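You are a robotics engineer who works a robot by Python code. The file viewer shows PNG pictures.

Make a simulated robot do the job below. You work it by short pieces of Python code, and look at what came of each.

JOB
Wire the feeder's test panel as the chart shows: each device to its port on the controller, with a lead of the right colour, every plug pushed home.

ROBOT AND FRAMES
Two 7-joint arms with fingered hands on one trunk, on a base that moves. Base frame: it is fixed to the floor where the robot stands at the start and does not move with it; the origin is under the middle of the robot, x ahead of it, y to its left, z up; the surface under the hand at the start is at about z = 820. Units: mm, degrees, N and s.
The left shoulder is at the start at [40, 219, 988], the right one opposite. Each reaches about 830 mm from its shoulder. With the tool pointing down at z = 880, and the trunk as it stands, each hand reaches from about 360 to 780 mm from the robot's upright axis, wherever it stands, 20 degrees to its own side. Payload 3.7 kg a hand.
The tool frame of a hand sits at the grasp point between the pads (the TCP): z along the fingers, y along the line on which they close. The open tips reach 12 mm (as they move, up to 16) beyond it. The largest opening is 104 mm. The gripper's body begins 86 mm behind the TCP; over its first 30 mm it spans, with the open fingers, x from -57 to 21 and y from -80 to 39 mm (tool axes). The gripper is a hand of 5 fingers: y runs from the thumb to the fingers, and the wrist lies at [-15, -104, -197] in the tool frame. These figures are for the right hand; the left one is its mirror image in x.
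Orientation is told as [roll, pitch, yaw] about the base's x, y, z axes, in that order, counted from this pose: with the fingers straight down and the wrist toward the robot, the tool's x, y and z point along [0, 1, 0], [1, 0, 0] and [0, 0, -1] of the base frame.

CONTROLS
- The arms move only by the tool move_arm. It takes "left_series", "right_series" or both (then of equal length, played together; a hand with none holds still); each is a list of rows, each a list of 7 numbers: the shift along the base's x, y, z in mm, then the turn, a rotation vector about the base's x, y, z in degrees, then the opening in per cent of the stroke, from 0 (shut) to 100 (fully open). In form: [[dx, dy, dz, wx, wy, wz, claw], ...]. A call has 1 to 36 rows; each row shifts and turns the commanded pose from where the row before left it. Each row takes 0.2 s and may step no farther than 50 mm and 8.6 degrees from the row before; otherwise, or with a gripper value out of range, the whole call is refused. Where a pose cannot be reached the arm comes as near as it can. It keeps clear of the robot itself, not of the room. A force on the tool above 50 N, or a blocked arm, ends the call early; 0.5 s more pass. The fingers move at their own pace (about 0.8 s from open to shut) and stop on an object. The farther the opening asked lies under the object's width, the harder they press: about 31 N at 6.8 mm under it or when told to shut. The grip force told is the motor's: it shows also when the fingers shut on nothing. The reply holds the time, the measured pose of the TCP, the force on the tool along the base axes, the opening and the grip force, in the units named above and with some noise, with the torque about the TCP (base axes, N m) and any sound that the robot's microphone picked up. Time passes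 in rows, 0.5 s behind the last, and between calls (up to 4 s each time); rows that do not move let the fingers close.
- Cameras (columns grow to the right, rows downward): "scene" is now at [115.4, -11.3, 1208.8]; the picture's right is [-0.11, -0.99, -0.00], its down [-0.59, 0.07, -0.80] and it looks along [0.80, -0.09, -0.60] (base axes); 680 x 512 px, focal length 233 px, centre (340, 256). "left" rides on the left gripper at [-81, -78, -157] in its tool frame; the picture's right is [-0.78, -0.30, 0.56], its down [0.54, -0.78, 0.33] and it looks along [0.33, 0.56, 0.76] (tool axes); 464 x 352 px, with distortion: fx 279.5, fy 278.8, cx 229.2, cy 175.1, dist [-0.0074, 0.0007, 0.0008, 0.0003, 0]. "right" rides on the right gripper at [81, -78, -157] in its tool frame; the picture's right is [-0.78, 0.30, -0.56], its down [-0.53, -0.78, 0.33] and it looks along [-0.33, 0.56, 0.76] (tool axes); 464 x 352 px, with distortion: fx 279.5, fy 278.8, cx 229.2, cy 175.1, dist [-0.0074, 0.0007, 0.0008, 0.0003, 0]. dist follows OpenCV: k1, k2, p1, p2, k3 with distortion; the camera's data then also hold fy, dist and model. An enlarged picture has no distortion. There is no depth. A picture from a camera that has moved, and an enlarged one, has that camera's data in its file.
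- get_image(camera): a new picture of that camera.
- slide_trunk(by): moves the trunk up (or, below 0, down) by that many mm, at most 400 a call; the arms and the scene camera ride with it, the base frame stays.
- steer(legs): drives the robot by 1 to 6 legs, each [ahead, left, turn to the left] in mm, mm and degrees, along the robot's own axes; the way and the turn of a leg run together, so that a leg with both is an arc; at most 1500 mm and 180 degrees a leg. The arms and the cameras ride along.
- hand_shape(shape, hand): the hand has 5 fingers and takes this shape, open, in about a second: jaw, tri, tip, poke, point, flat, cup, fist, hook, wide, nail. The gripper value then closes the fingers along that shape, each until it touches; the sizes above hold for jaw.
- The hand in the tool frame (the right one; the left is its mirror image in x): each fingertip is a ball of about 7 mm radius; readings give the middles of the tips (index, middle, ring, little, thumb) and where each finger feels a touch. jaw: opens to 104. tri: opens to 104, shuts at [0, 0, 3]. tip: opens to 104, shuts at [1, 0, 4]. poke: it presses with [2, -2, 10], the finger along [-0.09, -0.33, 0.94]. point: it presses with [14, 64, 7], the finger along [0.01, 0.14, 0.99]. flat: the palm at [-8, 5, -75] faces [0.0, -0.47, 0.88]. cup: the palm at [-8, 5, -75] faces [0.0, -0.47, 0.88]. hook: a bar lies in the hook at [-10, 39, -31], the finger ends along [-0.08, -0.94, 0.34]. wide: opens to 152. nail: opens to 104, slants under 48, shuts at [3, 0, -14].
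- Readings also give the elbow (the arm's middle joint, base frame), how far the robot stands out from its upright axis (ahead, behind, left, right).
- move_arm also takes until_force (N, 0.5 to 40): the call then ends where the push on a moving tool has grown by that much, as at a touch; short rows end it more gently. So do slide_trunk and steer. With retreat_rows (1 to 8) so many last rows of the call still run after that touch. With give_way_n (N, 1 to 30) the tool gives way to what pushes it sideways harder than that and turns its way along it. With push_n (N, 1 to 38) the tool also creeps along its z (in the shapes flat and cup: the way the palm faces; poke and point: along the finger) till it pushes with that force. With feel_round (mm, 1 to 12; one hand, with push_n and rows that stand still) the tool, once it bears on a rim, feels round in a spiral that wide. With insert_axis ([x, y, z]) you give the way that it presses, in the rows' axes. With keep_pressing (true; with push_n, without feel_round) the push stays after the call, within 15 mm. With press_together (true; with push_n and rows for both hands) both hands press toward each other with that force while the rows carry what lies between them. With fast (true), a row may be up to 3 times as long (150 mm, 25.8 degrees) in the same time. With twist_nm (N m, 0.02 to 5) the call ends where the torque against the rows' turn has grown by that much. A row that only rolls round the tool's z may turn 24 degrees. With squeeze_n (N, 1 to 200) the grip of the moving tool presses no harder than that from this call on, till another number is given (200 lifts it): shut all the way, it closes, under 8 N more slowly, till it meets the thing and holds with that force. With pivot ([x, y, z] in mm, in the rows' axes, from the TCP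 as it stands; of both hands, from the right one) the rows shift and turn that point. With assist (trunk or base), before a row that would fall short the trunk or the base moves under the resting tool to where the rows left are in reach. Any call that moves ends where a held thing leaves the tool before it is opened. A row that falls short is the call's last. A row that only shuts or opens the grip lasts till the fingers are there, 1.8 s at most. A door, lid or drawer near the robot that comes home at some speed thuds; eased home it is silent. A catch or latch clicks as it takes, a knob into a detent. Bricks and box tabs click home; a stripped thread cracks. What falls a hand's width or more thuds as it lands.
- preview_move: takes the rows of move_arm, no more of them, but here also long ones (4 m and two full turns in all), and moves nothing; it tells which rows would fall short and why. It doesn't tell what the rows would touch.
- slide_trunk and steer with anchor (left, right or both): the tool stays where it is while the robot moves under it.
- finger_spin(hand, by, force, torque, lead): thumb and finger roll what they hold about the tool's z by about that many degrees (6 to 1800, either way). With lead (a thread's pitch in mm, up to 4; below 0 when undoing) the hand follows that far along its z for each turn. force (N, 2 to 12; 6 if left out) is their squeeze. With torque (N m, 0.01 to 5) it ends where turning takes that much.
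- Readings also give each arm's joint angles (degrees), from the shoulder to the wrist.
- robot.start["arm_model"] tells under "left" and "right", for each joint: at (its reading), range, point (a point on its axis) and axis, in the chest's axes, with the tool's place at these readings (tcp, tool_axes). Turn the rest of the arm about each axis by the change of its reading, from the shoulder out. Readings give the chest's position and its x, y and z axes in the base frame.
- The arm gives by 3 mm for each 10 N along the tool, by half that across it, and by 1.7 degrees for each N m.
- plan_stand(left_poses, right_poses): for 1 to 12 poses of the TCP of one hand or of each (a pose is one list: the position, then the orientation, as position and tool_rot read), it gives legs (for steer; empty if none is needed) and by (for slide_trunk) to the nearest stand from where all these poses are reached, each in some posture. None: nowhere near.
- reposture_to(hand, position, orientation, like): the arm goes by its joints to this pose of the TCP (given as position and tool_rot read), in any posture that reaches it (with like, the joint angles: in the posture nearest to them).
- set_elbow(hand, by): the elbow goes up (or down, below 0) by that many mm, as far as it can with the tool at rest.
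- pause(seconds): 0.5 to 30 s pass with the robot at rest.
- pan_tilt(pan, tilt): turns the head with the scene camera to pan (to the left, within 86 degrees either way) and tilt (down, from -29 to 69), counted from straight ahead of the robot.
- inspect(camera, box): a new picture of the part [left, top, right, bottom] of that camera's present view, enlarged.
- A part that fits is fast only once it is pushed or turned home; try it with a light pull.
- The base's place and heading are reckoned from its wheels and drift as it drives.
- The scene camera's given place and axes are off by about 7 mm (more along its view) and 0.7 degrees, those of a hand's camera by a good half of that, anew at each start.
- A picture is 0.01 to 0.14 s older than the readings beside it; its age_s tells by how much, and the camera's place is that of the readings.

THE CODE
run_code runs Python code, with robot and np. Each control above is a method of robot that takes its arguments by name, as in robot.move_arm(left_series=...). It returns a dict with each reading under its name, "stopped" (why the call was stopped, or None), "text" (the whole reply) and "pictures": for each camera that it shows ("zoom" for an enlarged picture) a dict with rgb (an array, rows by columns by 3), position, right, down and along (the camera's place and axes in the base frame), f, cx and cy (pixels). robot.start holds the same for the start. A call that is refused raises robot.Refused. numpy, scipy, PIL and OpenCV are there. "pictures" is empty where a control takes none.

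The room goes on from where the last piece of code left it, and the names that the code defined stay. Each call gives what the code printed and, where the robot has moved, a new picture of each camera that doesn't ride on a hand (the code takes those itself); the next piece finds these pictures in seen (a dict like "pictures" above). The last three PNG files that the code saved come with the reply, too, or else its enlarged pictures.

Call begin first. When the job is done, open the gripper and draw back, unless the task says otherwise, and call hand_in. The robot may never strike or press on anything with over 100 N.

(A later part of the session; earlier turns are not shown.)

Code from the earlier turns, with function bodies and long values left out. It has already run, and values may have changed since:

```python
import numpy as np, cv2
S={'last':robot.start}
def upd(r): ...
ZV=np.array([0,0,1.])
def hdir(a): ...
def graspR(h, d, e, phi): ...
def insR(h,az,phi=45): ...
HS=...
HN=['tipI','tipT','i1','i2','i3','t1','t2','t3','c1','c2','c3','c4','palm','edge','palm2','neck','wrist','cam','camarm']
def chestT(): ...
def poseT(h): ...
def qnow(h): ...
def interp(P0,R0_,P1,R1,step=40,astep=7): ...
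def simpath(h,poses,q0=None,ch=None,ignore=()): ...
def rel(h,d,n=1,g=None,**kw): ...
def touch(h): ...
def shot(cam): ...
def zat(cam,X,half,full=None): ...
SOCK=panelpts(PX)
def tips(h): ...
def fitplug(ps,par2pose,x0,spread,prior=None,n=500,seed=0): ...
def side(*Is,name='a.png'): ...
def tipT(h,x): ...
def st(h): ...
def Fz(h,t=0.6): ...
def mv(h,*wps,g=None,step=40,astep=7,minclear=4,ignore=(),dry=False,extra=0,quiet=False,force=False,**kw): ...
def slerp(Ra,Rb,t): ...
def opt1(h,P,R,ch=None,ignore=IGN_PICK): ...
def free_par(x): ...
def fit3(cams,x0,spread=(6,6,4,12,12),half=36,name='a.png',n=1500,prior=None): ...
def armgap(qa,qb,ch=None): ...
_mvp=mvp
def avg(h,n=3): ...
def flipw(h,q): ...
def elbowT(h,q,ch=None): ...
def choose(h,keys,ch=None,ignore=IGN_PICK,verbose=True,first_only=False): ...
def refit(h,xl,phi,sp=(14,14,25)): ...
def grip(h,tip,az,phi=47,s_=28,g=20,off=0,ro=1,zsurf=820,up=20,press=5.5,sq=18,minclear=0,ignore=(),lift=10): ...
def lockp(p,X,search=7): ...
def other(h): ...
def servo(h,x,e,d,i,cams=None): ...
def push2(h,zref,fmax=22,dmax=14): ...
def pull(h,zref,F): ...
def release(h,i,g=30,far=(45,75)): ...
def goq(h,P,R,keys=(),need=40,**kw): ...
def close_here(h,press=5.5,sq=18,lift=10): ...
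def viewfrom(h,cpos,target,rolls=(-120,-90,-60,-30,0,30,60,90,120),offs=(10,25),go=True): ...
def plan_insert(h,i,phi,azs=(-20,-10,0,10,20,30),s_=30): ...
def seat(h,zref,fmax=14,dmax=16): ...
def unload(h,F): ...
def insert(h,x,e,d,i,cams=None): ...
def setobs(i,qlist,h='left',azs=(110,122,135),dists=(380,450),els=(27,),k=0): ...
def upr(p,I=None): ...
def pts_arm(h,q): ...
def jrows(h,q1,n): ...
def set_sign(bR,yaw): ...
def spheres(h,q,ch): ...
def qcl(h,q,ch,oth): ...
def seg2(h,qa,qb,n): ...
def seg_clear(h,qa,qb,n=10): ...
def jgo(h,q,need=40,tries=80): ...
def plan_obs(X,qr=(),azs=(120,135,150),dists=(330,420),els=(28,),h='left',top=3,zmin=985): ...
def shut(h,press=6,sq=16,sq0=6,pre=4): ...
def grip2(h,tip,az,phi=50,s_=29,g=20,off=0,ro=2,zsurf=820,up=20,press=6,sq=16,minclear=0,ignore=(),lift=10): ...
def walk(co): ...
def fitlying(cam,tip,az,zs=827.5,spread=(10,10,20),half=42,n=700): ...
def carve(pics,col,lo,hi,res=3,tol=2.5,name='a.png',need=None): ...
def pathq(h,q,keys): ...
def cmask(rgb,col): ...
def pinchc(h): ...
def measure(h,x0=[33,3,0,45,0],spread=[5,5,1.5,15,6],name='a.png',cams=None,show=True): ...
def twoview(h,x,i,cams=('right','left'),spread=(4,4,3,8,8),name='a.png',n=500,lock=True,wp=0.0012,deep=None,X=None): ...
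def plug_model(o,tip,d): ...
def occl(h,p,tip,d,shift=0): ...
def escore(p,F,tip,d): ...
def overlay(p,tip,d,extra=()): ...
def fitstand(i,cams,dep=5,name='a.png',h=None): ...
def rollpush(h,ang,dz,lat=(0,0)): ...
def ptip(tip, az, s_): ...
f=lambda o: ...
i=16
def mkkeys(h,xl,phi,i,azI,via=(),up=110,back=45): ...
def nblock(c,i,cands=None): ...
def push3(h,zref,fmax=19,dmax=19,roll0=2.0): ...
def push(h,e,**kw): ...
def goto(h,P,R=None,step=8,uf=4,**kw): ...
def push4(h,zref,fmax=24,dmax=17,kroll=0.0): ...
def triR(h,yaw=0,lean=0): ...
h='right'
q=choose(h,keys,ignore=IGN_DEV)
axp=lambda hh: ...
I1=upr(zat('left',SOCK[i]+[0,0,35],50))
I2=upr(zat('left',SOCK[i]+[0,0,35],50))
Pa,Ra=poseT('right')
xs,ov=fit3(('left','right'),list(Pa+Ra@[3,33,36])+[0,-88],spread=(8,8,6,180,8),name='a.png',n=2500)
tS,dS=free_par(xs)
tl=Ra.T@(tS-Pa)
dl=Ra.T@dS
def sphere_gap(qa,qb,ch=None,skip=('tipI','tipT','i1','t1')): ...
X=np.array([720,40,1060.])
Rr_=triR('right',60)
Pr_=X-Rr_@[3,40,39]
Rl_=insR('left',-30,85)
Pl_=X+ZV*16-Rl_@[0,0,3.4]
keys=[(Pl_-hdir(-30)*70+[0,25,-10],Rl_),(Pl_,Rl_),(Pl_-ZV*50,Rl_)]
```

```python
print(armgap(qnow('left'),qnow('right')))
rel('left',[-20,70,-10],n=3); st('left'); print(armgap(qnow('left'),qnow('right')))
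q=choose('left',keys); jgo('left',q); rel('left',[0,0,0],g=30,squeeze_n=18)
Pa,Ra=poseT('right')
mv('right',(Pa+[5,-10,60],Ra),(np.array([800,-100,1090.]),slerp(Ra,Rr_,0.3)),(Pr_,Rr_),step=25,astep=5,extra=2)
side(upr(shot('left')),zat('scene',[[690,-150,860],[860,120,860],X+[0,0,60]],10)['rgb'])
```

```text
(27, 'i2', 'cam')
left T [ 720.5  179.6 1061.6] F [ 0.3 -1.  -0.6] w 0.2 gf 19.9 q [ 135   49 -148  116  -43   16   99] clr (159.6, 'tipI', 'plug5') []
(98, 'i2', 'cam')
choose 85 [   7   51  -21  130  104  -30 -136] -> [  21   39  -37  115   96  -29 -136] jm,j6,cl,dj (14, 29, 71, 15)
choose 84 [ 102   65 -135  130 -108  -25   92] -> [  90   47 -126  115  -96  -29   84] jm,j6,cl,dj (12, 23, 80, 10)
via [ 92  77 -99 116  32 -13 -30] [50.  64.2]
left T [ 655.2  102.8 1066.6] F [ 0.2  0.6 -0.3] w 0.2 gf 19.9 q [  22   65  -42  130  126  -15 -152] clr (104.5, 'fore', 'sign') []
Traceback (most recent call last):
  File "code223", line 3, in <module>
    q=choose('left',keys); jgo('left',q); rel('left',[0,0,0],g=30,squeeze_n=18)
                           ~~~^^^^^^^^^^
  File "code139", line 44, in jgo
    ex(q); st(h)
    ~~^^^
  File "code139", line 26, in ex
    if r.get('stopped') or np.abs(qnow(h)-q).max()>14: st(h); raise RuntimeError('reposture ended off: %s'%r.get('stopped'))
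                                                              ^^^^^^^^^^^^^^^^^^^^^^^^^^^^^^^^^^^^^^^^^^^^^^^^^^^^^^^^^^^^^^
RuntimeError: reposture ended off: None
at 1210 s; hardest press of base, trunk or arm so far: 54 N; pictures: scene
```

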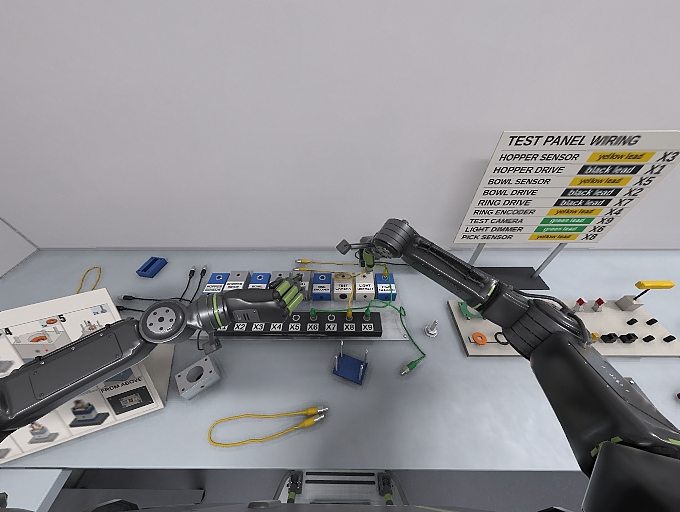

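```python
rel('left',[0,0,0],g=30,squeeze_n=18)
Pa,Ra=poseT('right')
mv('right',(Pa+[5,-10,60],Ra),(np.array([800,-100,1090.]),slerp(Ra,Rr_,0.3)),(Pr_,Rr_),step=25,astep=5,extra=2)
side(upr(shot('left')),zat('scene',[[690,-150,860],[860,120,860],X+[0,0,60]],10)['rgb'])
```

```text
sim err 0.0 jm 30 dj 4 (61.0, 'tipI', 'plug17') [ 71  26 -53 105  73 -85   9]
right T [ 703.8    5.2 1098.2] F [-0.2  0.2  0. ] w 14.4 gf 2.8 q [ 71  25 -52 105  72 -85   9] clr (183.8, 'tipT', 'plug7') []
at 1218 s; hardest press of base, trunk or arm so far: 54 N; pictures: scene, a.png
```

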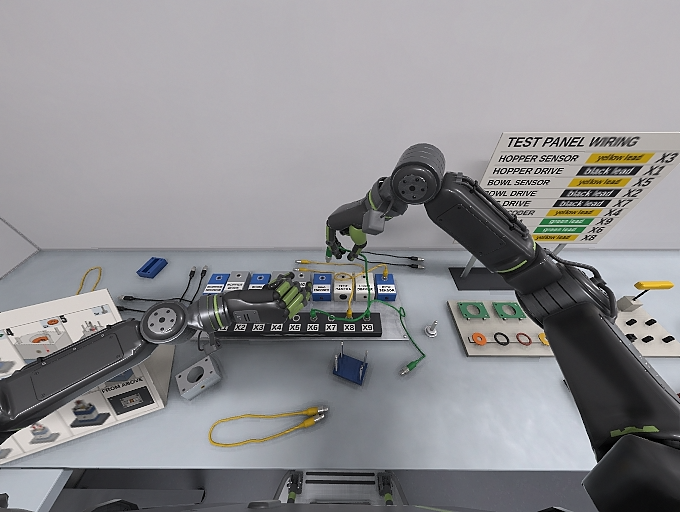

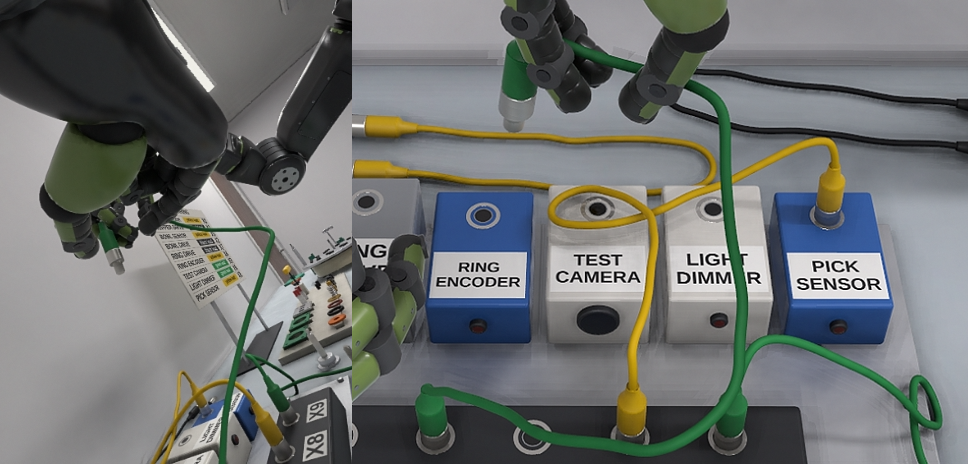

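```python
def fitps(ps,t0,d0,spread=(6,6,5,10,10),n=1500,name='a.png',wprior=0.0002):
    d0=np.array(d0,float)/np.linalg.norm(d0); a=np.cross(d0,[1,0,0] if abs(d0[0])<0.8 else [0,1,0]); a/=np.linalg.norm(a); b=np.cross(d0,a)
    def par(y):
        d=d0+a*np.tan(np.radians(y[3]))+b*np.tan(np.radians(y[4])); return np.array(t0)+y[:3],d/np.linalg.norm(d)
    y,sc=fitplug(ps,par,np.zeros(5),spread,n=n,prior=lambda y:wprior*(y[:3]@y[:3])+0.00002*(y[3:]@y[3:]))
    t,d=par(y); ov=[overlay(p,t,d) for p in ps]
    if name: side(*ov,name=name)
    print('plug',t,np.round(d*100),'sc %.2f'%(sc/len(ps))); return t,d,ov
p1=zat('left',X+[0,0,25],42); p2=zat('scene',X+[0,0,25],42)
t,d,ov=fitps([p1,p2],X,-ZV,spread=(10,10,8,12,12),n=3000,name=None)
Pa,Ra=poseT('left'); Pl_=t-d*16-Rl_@[0,0,3.4]
mv('left',(Pl_-hdir(-30)*40+[0,0,-45],Rl_),extra=2)
p3=zat('left',t-d*25,40)
t2,d2,ov2=fitps([p1,p3],t,d,spread=(5,5,4,6,6),name=None); side(*ov,ov2[1])
```

```text
plug [ 716.7   44.5 1064.6] [ -2.  16. -99.] sc 0.65
sim err 0.0 jm 18 dj 7 (83.4, 'fore', 'sign') [  30   55  -54  123  117  -12 -149]
left T [ 681.7   63.4 1035. ] F [0.5 0.2 0.7] w 31.7 gf 0.0 q [  31   56  -55  124  116  -11 -147] clr (84.3, 'fore', 'sign') []
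plug [ 722.9   37.4 1067.6] [  4.  11. -99.] sc 0.40
at 1219 s; hardest press of base, trunk or arm so far: 54 N; pictures: scene, a.png
```

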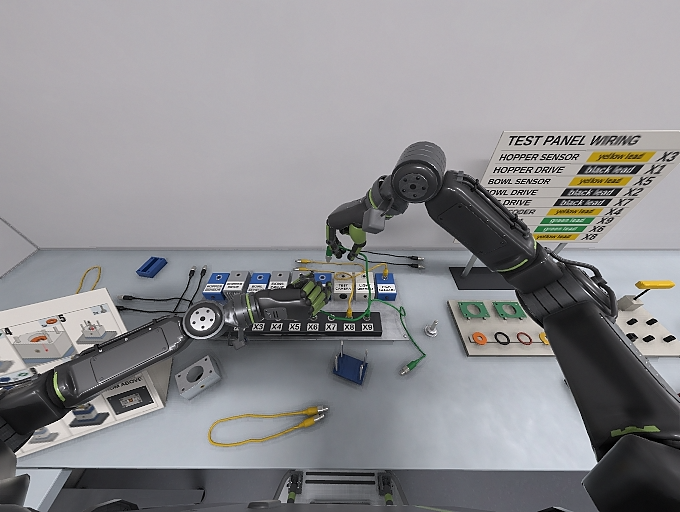

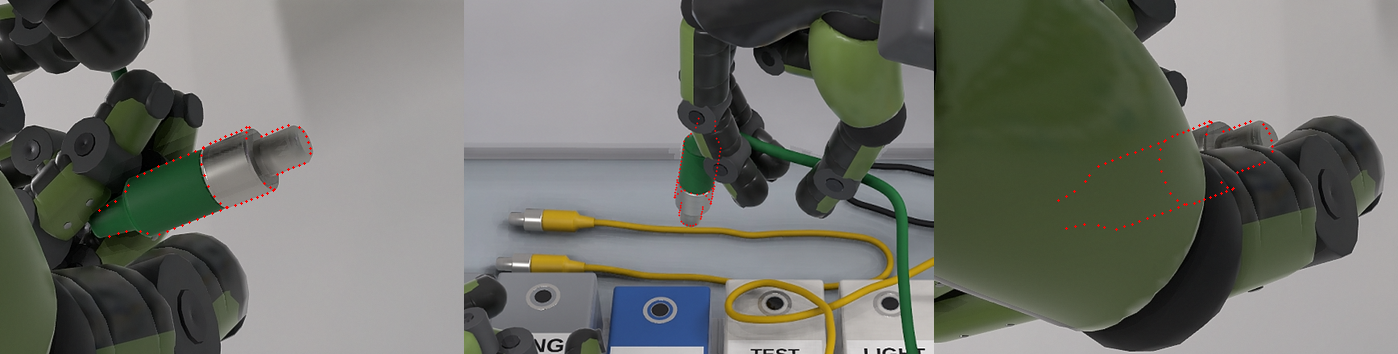

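```python
Rl_=graspR('left',d,hdir(-30),85); Pl_=t-d*16-Rl_@[0,0,3.4]
mv('left',(Pl_-Rl_[:,2]*40,Rl_),(Pl_-Rl_[:,2]*22,Rl_),extra=2,step=15,quiet=True) if False else None
_mvp('left',interp(*poseT('left'),Pl_-Rl_[:,2]*40,Rl_,15,5)+[(Pl_-Rl_[:,2]*31,Rl_),(Pl_-Rl_[:,2]*22,Rl_)],extra=2)
p4=zat('left',t-d*25,40); p5=zat('scene',t-d*10,50)
t2,d2,ov2=fitps([p1,p4],t,d,spread=(5,5,4,6,6),name=None)
t3,d3,ov3=fitps([p4,p5],t,d,spread=(5,5,4,6,6),name=None)
P_,R_=poseT('left'); I=overlay(p5,t3,d3,extra=[P_+R_@k for k in tips('left')]); side(ov2[1],I); print(sphere_gap(qnow('left'),qnow('right')))
```

```text
sim err 0.1 jm 14 dj 25 (87.6, 'fore', 'sign') [  98   56 -117  127  118    8 -125]
left T [ 693.2   53.4 1086. ] F [-0.5  0.6 -0.1] w 31.7 gf 0.0 q [  97   57 -116  128  119    7 -126] clr (122.1, 'fore', 'sign') []
plug [ 719.5   41.  1066.6] [ -4.  20. -98.] sc 0.65
plug [ 716.6   43.8 1065.3] [ -0.  16. -99.] sc 0.52
(48, 'tipT', 'i2')
at 1221 s; hardest press of base, trunk or arm so far: 54 N; pictures: scene, a.png
```

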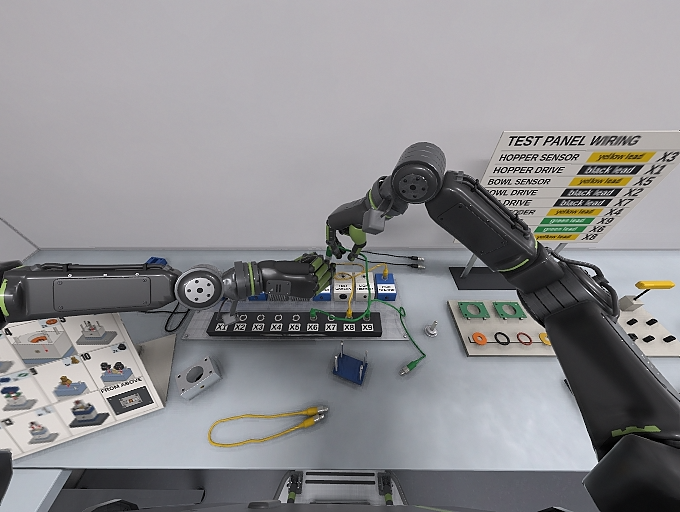

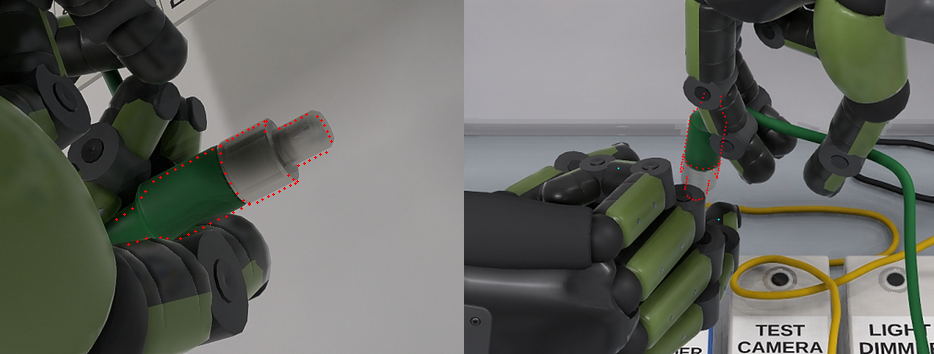

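```python
def mvn(h,P,R=None,step=8,astep=4,extra=2,**kw):
    Pc,Rc=poseT(h); R=Rc if R is None else R; poses=interp(Pc,Rc,np.array(P,float),R,step,astep)
    q=simpath(h,poses)['q']; g_=sphere_gap(*((q,qnow('right')) if h=='left' else (qnow('left'),q)))
    if g_[0]<6: raise RuntimeError('hands too near %s'%(g_,))
    return _mvp(h,poses,extra=extra,quiet=True,force=True,**kw)
tt_=np.array([716.5,44,1065.2]); Pl_=tt_-d3*16-Rl_@[0,0,3.0]
mvn('left',Pl_); ee=Pl_-poseT('left')[0]; rel('left',ee*0.7,n=2)
r=rel('left',[0,0,0],g=0,n=5,squeeze_n=3); print(ee,r['left_grip_width'],touch('left'),avg('left',2))
side(zat('left',tt_-d3*25,36)['rgb'],zat('scene',tt_-d3*10,45)['rgb'],upr(zat('right',tt_-d3*15,45)))
```

```text
[-1.7 -0.5  0.4] 9.4 [[0.0, 8.5, 6.6], None, None, None, [-0.1, -5.8, 5.0]] w 9.4 gf 3.2 tips [[-1.2, 13.8, 4.3], [0.1, -11.5, 3.0]] touch [[-0.5, 9.4, 5.8], [0.2, -6.2, 5.0]]
at 1226 s; hardest press of base, trunk or arm so far: 54 N; pictures: scene, a.png
```

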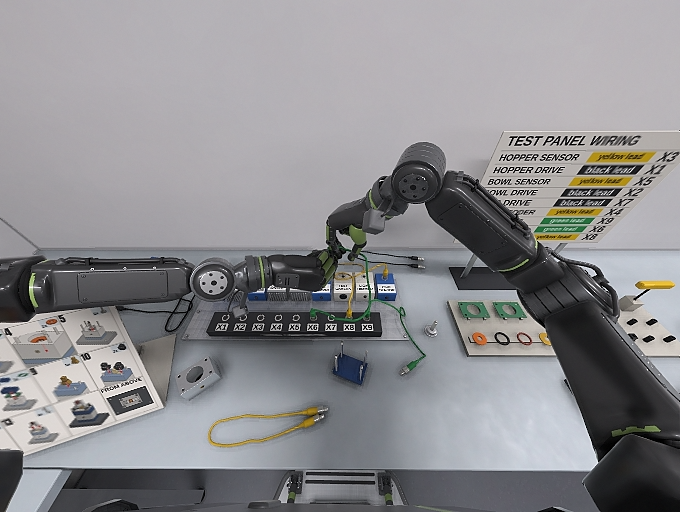

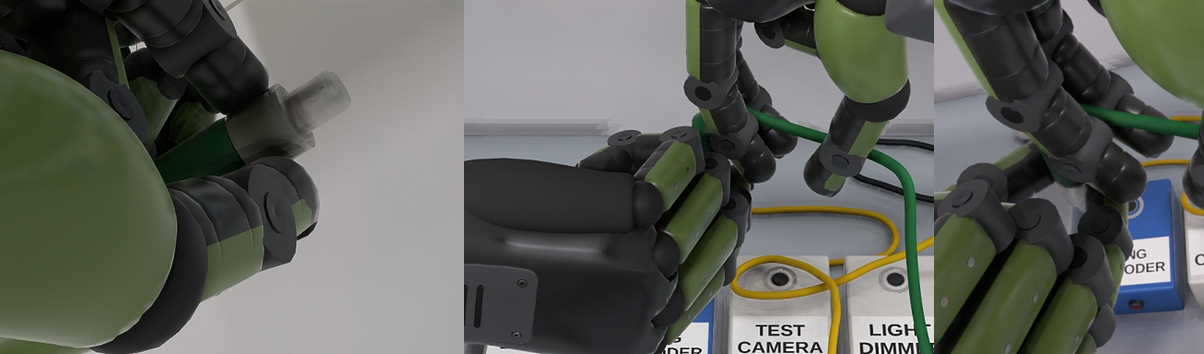

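```python
def offc(h,n=2):
    """offset of the held cylinder's centre from the line between the fingertips (tool axes)"""
    A=[]
    for k in range(n):
        r=upd(robot.pause(seconds=0.5)); t=touch(h)
        if t and t[0] is not None and t[4] is not None:
            ti,tt=tips(h); A.append((np.array(t[0])+t[4])/2-(ti+tt)/2)
    return np.mean(A,0)*2.4*[1,0,1] if A else None
rel('left',[0,0,0],g=22); P_,R_=poseT('left'); rel('left',R_[:,2]*4.2+R_[:,1]*1,n=2); rel('left',[0,0,0],n=1)
r=rel('left',[0,0,0],g=0,n=5,squeeze_n=3); print(r['left_grip_width'],offc('left'),avg('left',1))
```

```text
3.0 [ -1.6   0.  -10.1] w 3.0 gf 3.4 tips [[-0.4, 8.8, 5.4], [-0.3, -13.9, 3.5]] touch [[-2.4, 5.4, 0.6], [0.2, -9.2, 0.5]]
at 1232 s; hardest press of base, trunk or arm so far: 54 N; pictures: scene
```

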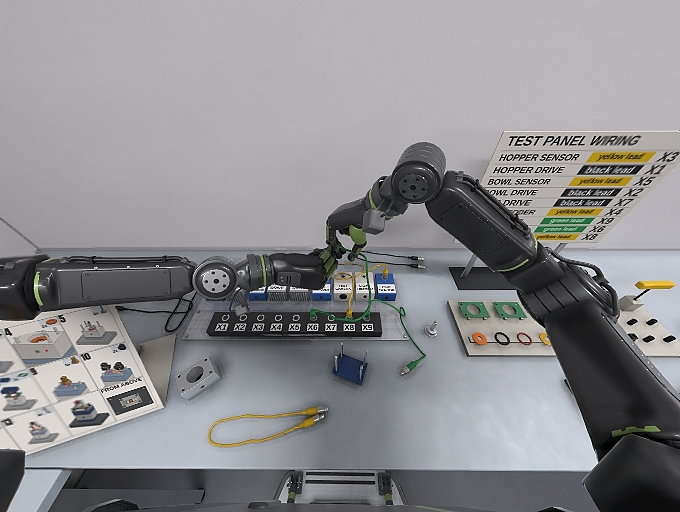

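```python
rel('left',[0,0,0],g=22); rel('left',-R_[:,2]*2.6,n=2); rel('left',[0,0,0],n=2)
r=rel('left',[0,0,0],g=0,n=5,squeeze_n=3); print(r['left_grip_width'],offc('left'),avg('left',1),R_.T@(poseT('left')[0]-P_))
side(zat('left',tt_-d3*25,36)['rgb'],zat('scene',tt_-d3*10,45)['rgb'],upr(zat('right',tt_-d3*15,45)))
```

```text
6.8 [-1.8  0.  -2.3] w 6.8 gf 2.5 tips [[-0.9, 11.7, 4.9], [0.8, -15.1, 4.0]] touch [[-1.3, 5.5, 3.4], [-0.2, -9.6, 2.9]] [ 0.5 -0.3  2.7]
at 1238 s; hardest press of base, trunk or arm so far: 54 N; pictures: scene, a.png
```

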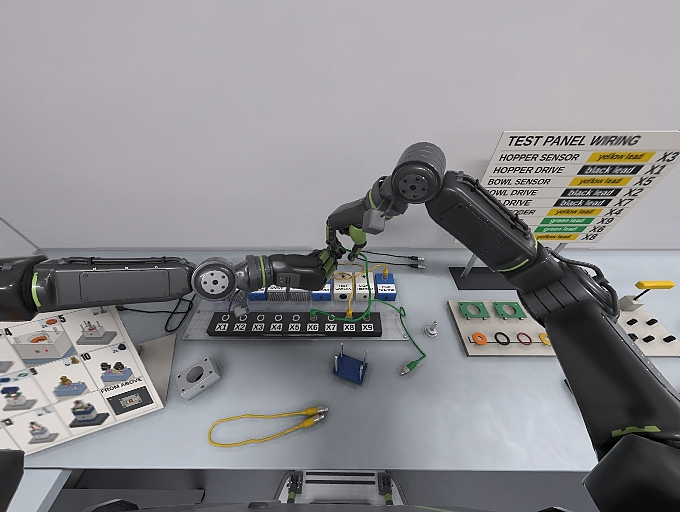

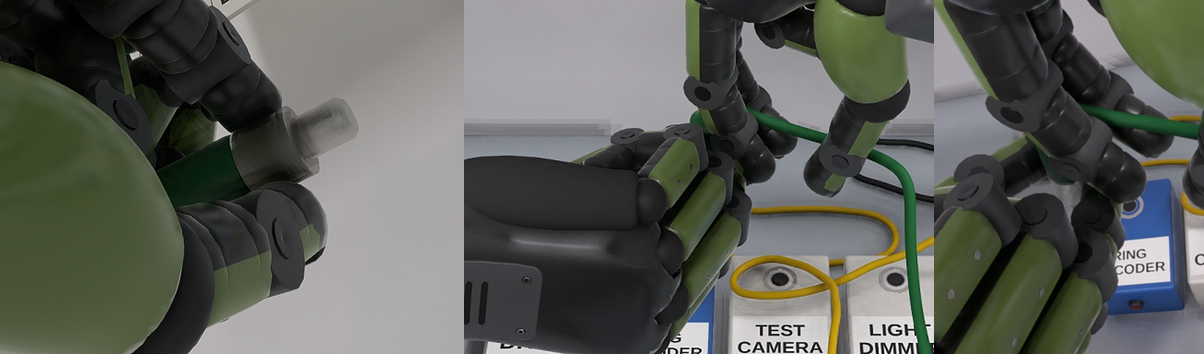

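```python
r=rel('left',[0,0,0],g=0,n=3,squeeze_n=14); print(avg('left',1))
yv=poseT('right')[1][:,1]
r=rel('right',yv*2+ZV*22,n=8); print(Fz('right',.5),avg('left',1)); I1=zat('scene',tt_-d3*30,55)['rgb']
r=rel('right',yv*3+ZV*30,n=8); print(Fz('right',.5),avg('left',1))
side(I1,zat('scene',tt_-d3*30,55)['rgb'],upr(zat('right',tt_-d3*35,55)))
```

```text
w 5.1 gf 13.9 tips [[-8.4, 0.6, 2.6], [-0.6, -5.9, 0.3]] touch None
[0.2 0.1 0.6] w 0.0 gf 5.7 tips [[-3.0, 4.6, 4.2], [1.1, -5.1, 2.9]] touch None
[-1.  -0.6  0.2] w 0.0 gf 13.5 tips [[-0.8, 2.0, 3.7], [4.4, -6.9, 4.1]] touch None
at 1250 s; hardest press of base, trunk or arm so far: 54 N; pictures: scene, a.png
```

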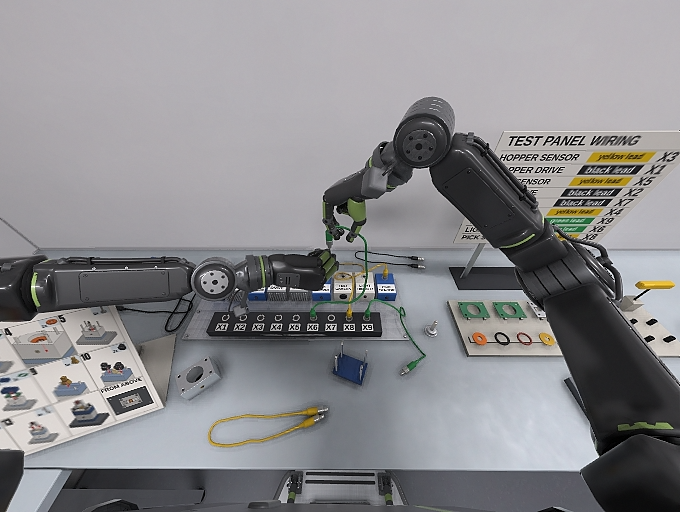

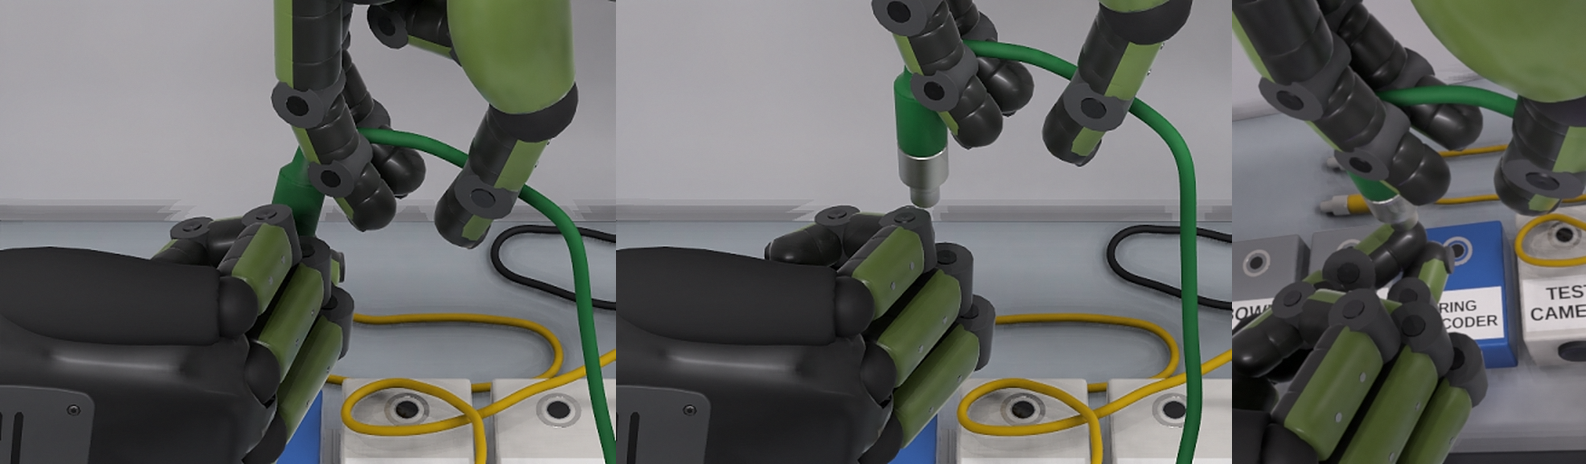

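```python
rel('left',-R_[:,2]*28,n=3,g=24,squeeze_n=18); rel('right',[0,0,-45],n=4); rel('right',[0,0,0],n=2)
Xe=tt_+yv*5+ZV*7
p4=zat('left',Xe+ZV*25,42); p5=zat('scene',Xe+ZV*25,42)
t3,d3,ov3=fitps([p4,p5],Xe,-ZV,spread=(8,8,8,12,12),n=3000)
```

```text
plug [ 717.4   38.3 1062.9] [   2.   -1. -100.] sc 0.46
at 1255 s; hardest press of base, trunk or arm so far: 54 N; pictures: scene, a.png
```

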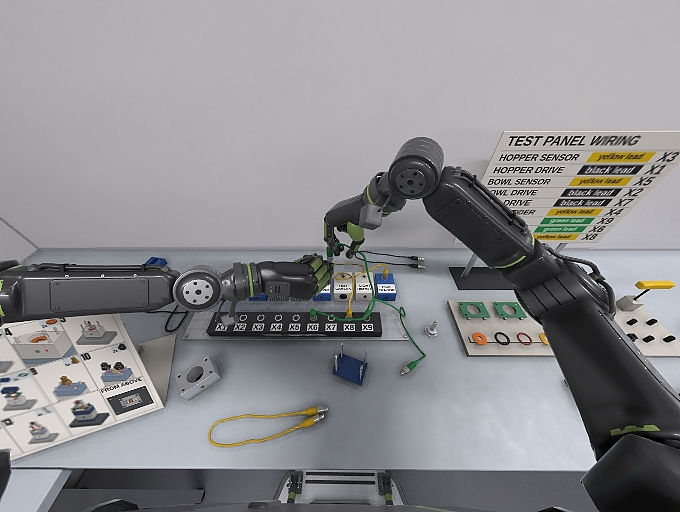

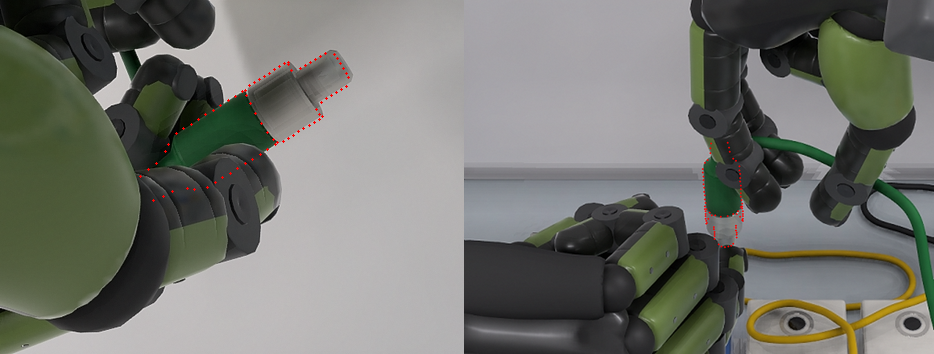

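```python
Rl_=graspR('left',d3,hdir(-30),85); Pl_=t3-d3*24-Rl_@[0,0,1.5]
mvn('left',Pl_-Rl_[:,2]*16,Rl_,g=20); mvn('left',Pl_,Rl_); ee=Pl_-poseT('left')[0]; rel('left',ee*0.7,n=2); print(ee,touch('left'),touch('right'))
r=rel('left',[0,0,0],g=0,n=5,squeeze_n=3); print(r['left_grip_width'],offc('left'),avg('left',1))
side(zat('left',t3-d3*25,36)['rgb'],zat('scene',t3-d3*20,45)['rgb'],upr(zat('right',t3-d3*15,45)))
```

```text
[2.  0.3 1.1] [[5.6, 18.3, 2.4], None, None, None, None] [[4.8, 12.1, 11.7], None, None, None, None]
7.6 [ 0.2  0.  -8.6] w 4.8 gf 3.0 tips [[-1.8, 10.4, 4.2], [0.2, -13.5, 4.0]] touch [[-0.6, 4.8, 1.2], [-0.2, -6.6, -1.4]]
at 1262 s; hardest press of base, trunk or arm so far: 54 N; pictures: scene, a.png
```

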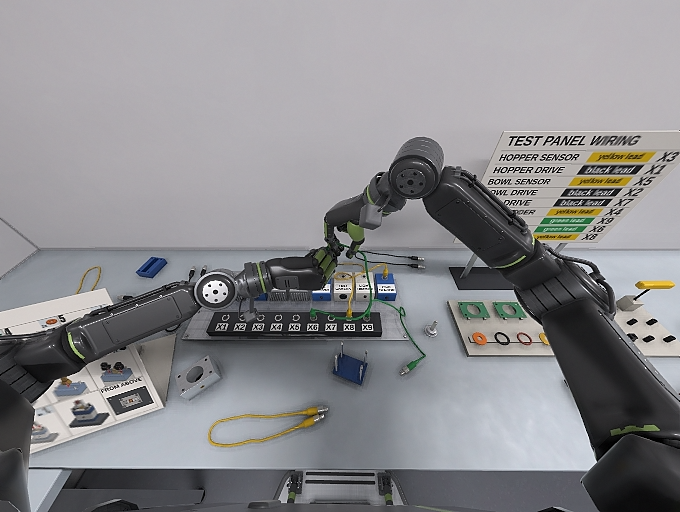

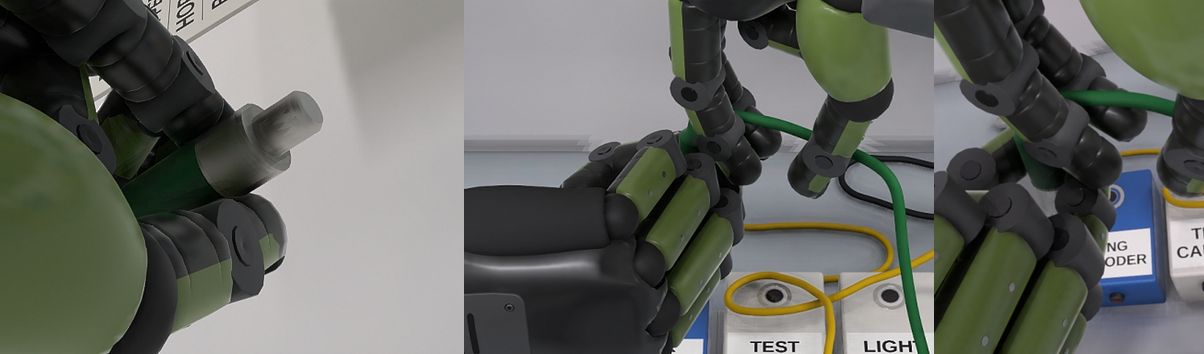

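```python
rel('left',[0,0,0],g=21); rel('left',-Rl_[:,2]*3+Rl_[:,1]*-1.5,n=2); rel('left',[0,0,0],n=2); st('left')
p4=zat('left',t3-d3*25,40); p5=zat('scene',t3-d3*25,42)
t4,d4,ov3=fitps([p4],t3,d3,spread=(5,5,3,10,10),n=1500,wprior=0.0005)
P_,R_=poseT('left'); print(R_.T@(t4-d4*24-P_),R_.T@d4)
r=rel('left',[0,0,0],g=0,n=5,squeeze_n=3); print(r['left_grip_width'],offc('left'),avg('left',1))
```

```text
left T [ 713.9   42.6 1087.7] F [-0.2 -0.2 -1.3] w 24.6 gf 0.1 q [  50   54  -66  121  106   -8 -128] clr (74.9, 'fore', 'sign') []
plug [ 718.1   37.  1068.2] [  -1.    6. -100.] sc 0.61
[4.9 3.9 7.1] [-1. -0.  0.]
13.0 [-1.  0. -1.] w 13.0 gf 3.2 tips [[-0.7, 12.2, 4.5], [-0.1, -13.8, 2.7]] touch [[-1.4, 6.9, 4.4], [-0.6, -6.8, 2.1]]
at 1269 s; hardest press of base, trunk or arm so far: 54 N; pictures: scene, a.png
```

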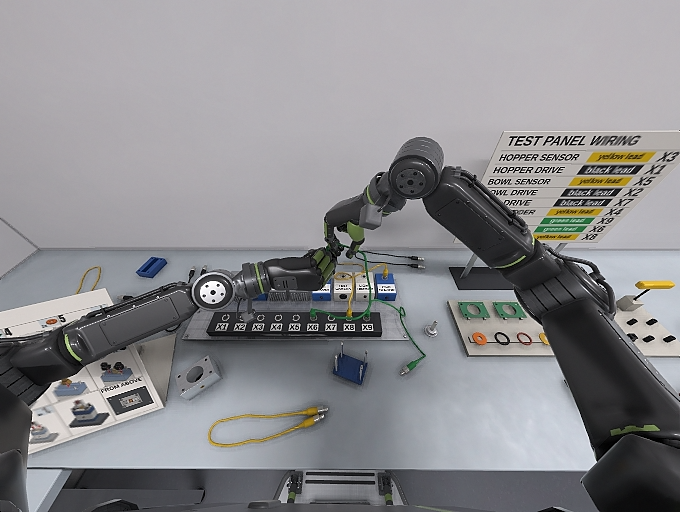

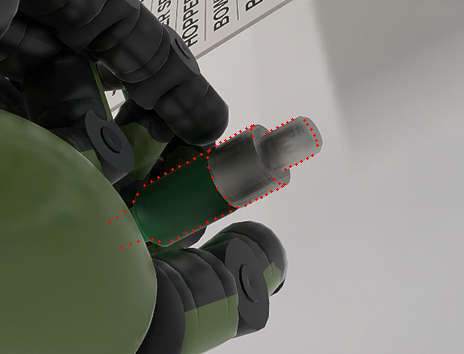

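```python
r=rel('left',[0,0,0],g=0,n=3,squeeze_n=9); print(avg('left',1))
r=rel('right',yv*1+ZV*14,n=6); print(Fz('right',.5),avg('left',1)); I1=zat('scene',t3-d3*30,55)['rgb']
if touch('left'):
    r=rel('right',yv*3+ZV*30,n=8); print(Fz('right',.5),avg('left',1))
side(I1,zat('scene',t3-d3*30,55)['rgb'],upr(zat('right',t3-d3*35,55)))
```

```text
w 8.3 gf 9.2 tips [[-1.0, 11.6, 3.7], [0.1, -13.1, 2.8]] touch [[0.1, 6.9, 4.3], [-0.5, -7.0, 3.0]]
[-0.2  0.8 -1.6] w 8.3 gf 9.1 tips [[-1.0, 11.6, 3.7], [0.1, -13.1, 2.8]] touch [[0.0, 6.7, 4.0], [-1.1, -6.7, 2.5]]
[-0.3  1.2 -1.3] w 8.3 gf 9.1 tips [[-1.0, 11.6, 3.7], [0.1, -13.1, 2.8]] touch [[0.6, 7.3, 4.1], [0.5, -6.6, 2.6]]
at 1278 s; hardest press of base, trunk or arm so far: 54 N; pictures: scene, a.png
```

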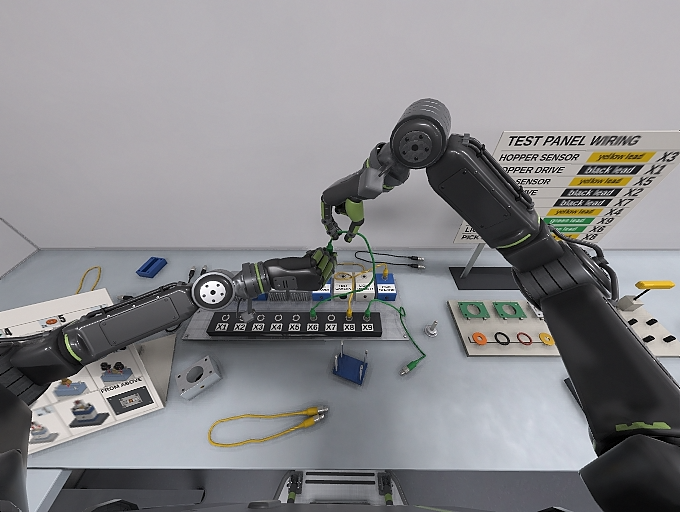

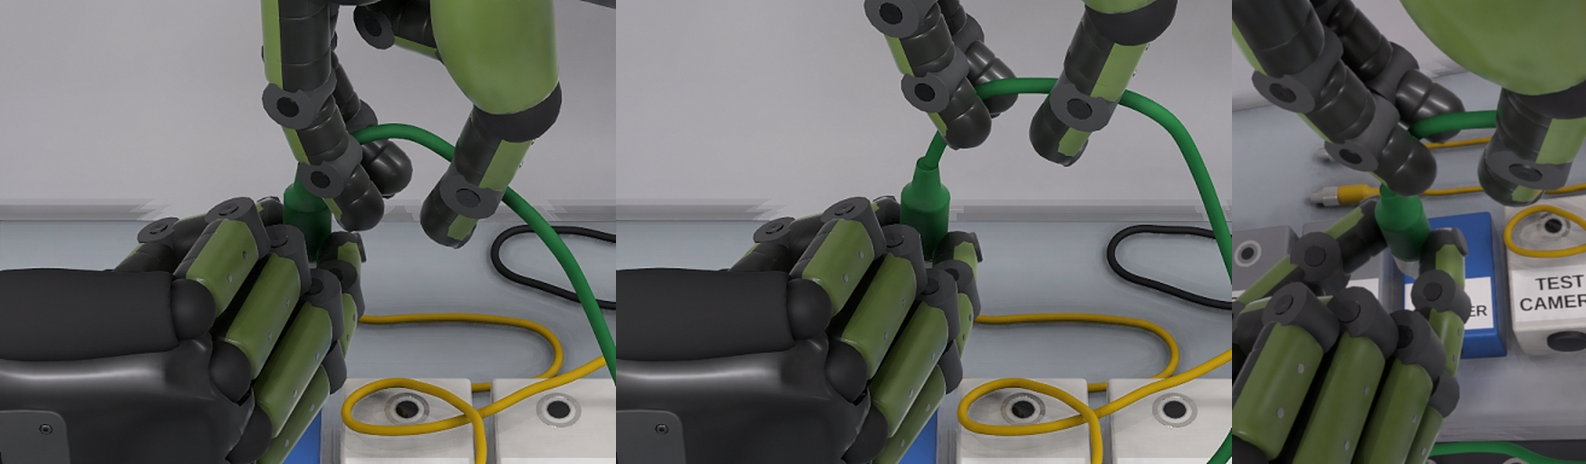

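```python
r=rel('right',yv*22+ZV*22,n=8); print(Fz('right',.5),touch('right'),avg('left',1))
side(zat('scene',t3-d3*50,75)['rgb'],upr(zat('right',t3-d3*55,65)))
```

```text
[ 1.1 -0.3 -0.9] None w 7.1 gf 9.0 tips [[-1.0, 11.6, 3.7], [-2.1, -13.5, 2.7]] touch [[-1.0, 7.2, 4.1], [-1.7, -7.0, 3.1]]
at 1286 s; hardest press of base, trunk or arm so far: 54 N; pictures: scene, a.png
```

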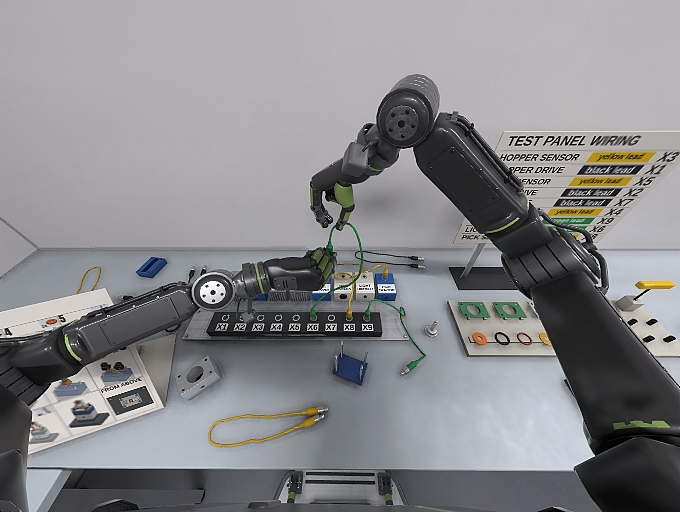

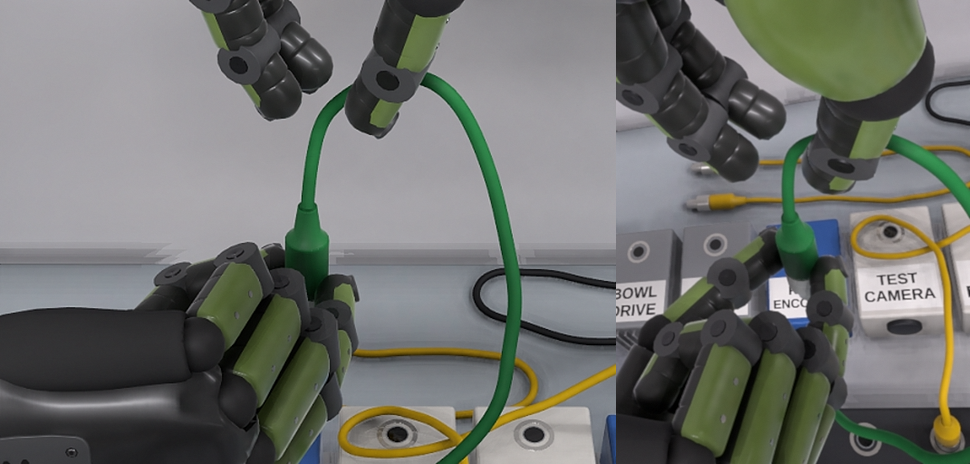

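```python
rel('right',[0,-10,25],n=3); r=upd(robot.hand_shape(shape='tip',hand='right')); S['gright']=100; rel('right',[0,0,0],g=30,squeeze_n=18)
xL,ov=measure('left',x0=[21,3,0,85,0],name=None); tL,dL=tipT('left',xL); print(tL,dL)
RB=graspR('right',dL,hdir(-72),8); PB=tL-dL*36-RB@[0.5,0,3.4]
print(opt1('right',PB,RB),opt1('right',SOCK[16]+ZV*30,insR('right',-72,8)))
mvn('right',PB+ZV*85,RB,step=15,astep=5); st('right')
p4=zat('right',tL-dL*30,40); p5=zat('scene',tL-dL*40,50)
for p in (p4,p5): occl('left',p,tL,dL)
side(ov[0],overlay(p4,tL,dL),overlay(p5,tL,dL))
```

```text
inhand [ 24.9   3.8  -0.2 100.5  -3. ] 0.39 w 7.0 gf 9.4
[ 712.3   44.7 1064.6] [-0.2  0.2 -1. ]
[(34, [96, 20, -82, 99, 73, -81, 63], (190.7, 'fore', 'chart'))] [(46, [63, 23, -73, 82, 35, -67, 40], (19.5, 'tipT', 'dev7'))]
right T [ 720.5   38.4 1187.8] F [-1.1  0.2  0.2] w 31.2 gf 0.1 q [  92   14  -60   93   68 -101   55] clr (189.7, 'fore', 'chart') []
at 1294 s; hardest press of base, trunk or arm so far: 54 N; pictures: scene, a.png
```

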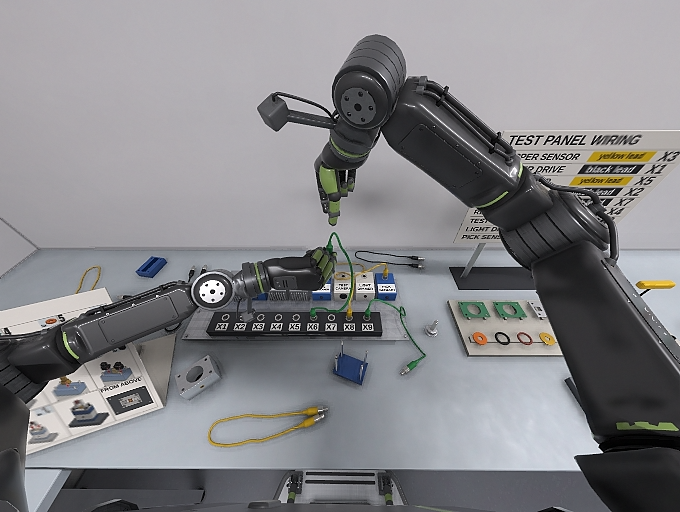

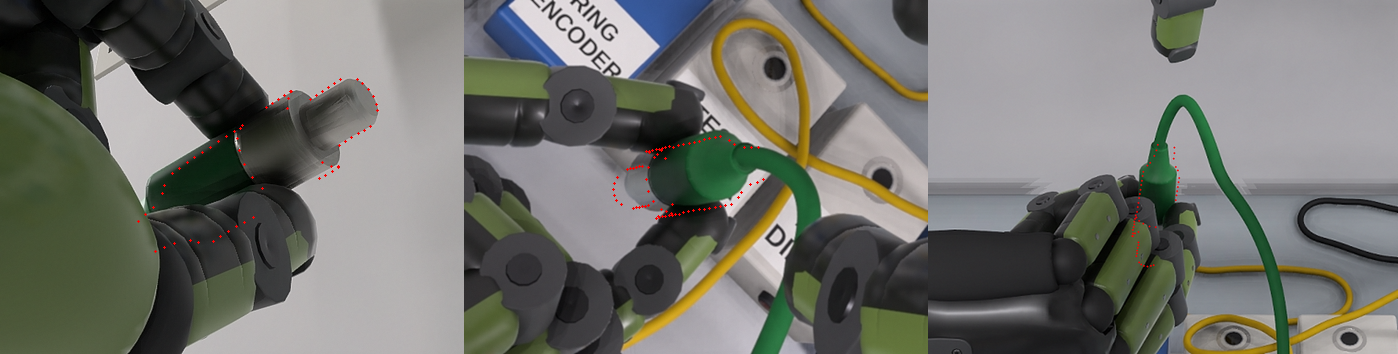

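```python
p6=zat('left',tL-dL*25,34); occl('left',p6,tL,dL)
tA,dA,ov=fitps([p4,p5,p6],tL,dL,spread=(4,4,4,12,12),n=2500,name=None)
tB,dB,ov2=fitps([p4,p5],tA,dA,spread=(3,3,3,6,6),name=None)
side(*ov,name='b.png')
RB=graspR('right',dA,hdir(-72),8); PB=tB-dB*36-RB@[0.5,0,3.4]
mvn('right',PB-dA*45,RB,step=12); mvn('right',PB-dA*14,RB,g=26)
p4=zat('right',tA-dA*30,34); p5=zat('scene',tA-dA*40,45)
for p in (p4,p5): occl('left',p,tA,dA)
tB,dB,ov2=fitps([p4,p5],tB,dB,spread=(3,3,3,6,6),name='a.png'); P_,R_=poseT('right'); print(R_.T@(tB-dB*36-P_))
```

```text
plug [ 714.7   40.9 1065.1] [-12.   4. -99.] sc 0.40
plug [ 720.    40.3 1063.7] [  -3.    3. -100.] sc 0.54
plug [ 723.1   37.1 1064.8] [   8.   -5. -100.] sc 0.42
[ 1.8  2.7 17. ]
at 1297 s; hardest press of base, trunk or arm so far: 54 N; pictures: scene, b.png, a.png
```

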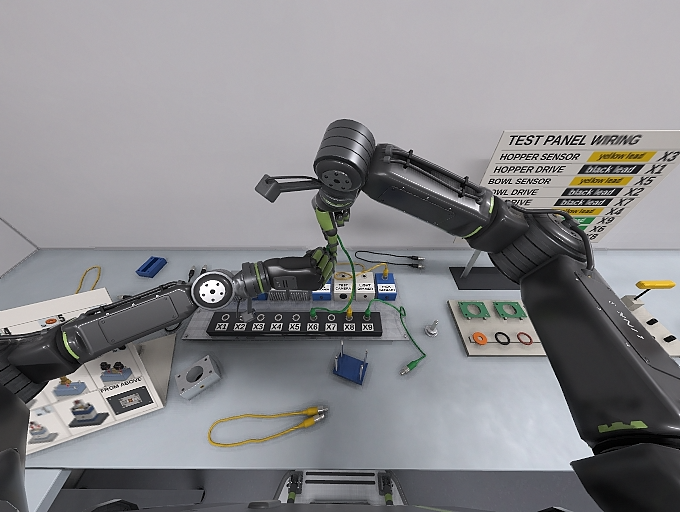

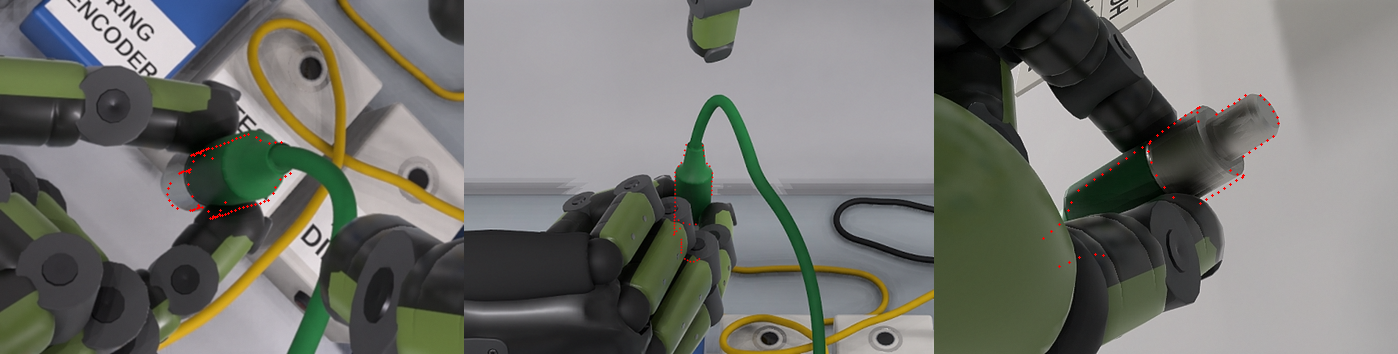

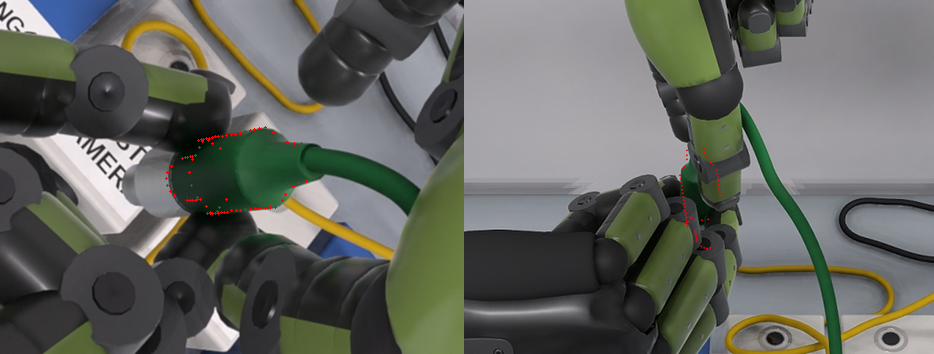

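```python
PB=P_+R_@[1.0,2.2,13.5]; mvn('right',PB,step=5); ee=PB-poseT('right')[0]; rel('right',ee*0.7,n=2); print(ee,touch('right'),touch('left'))
r=rel('right',[0,0,0],g=0,n=5,squeeze_n=4); print(r['right_grip_width'],offc('right'),avg('right',1),'\n',avg('left',1))
side(zat('right',tA-dA*25,34)['rgb'],zat('scene',tA-dA*30,45)['rgb'],zat('left',tA-dA*25,34)['rgb'])
```

```text
[-2.1 -1.1  0.5] [None, None, None, None, [2.8, -24.4, 12.0]] [[-1.4, 6.7, 4.3], None, None, None, [-0.4, -6.6, 3.4]]
8.0 [-0.1  0.   1.2] w 8.0 gf 4.3 tips [[1.5, 10.9, 3.2], [-0.6, -13.7, 3.6]] touch [[0.8, 5.7, 3.9], [0.9, -8.1, 4.0]] 
 w 8.4 gf 9.0 tips [[-1.0, 11.6, 3.7], [-0.6, -11.4, 2.8]] touch [[-0.1, 6.6, 4.3], [-1.1, -6.4, 3.4]]
at 1310 s; hardest press of base, trunk or arm so far: 54 N; pictures: scene, a.png
```

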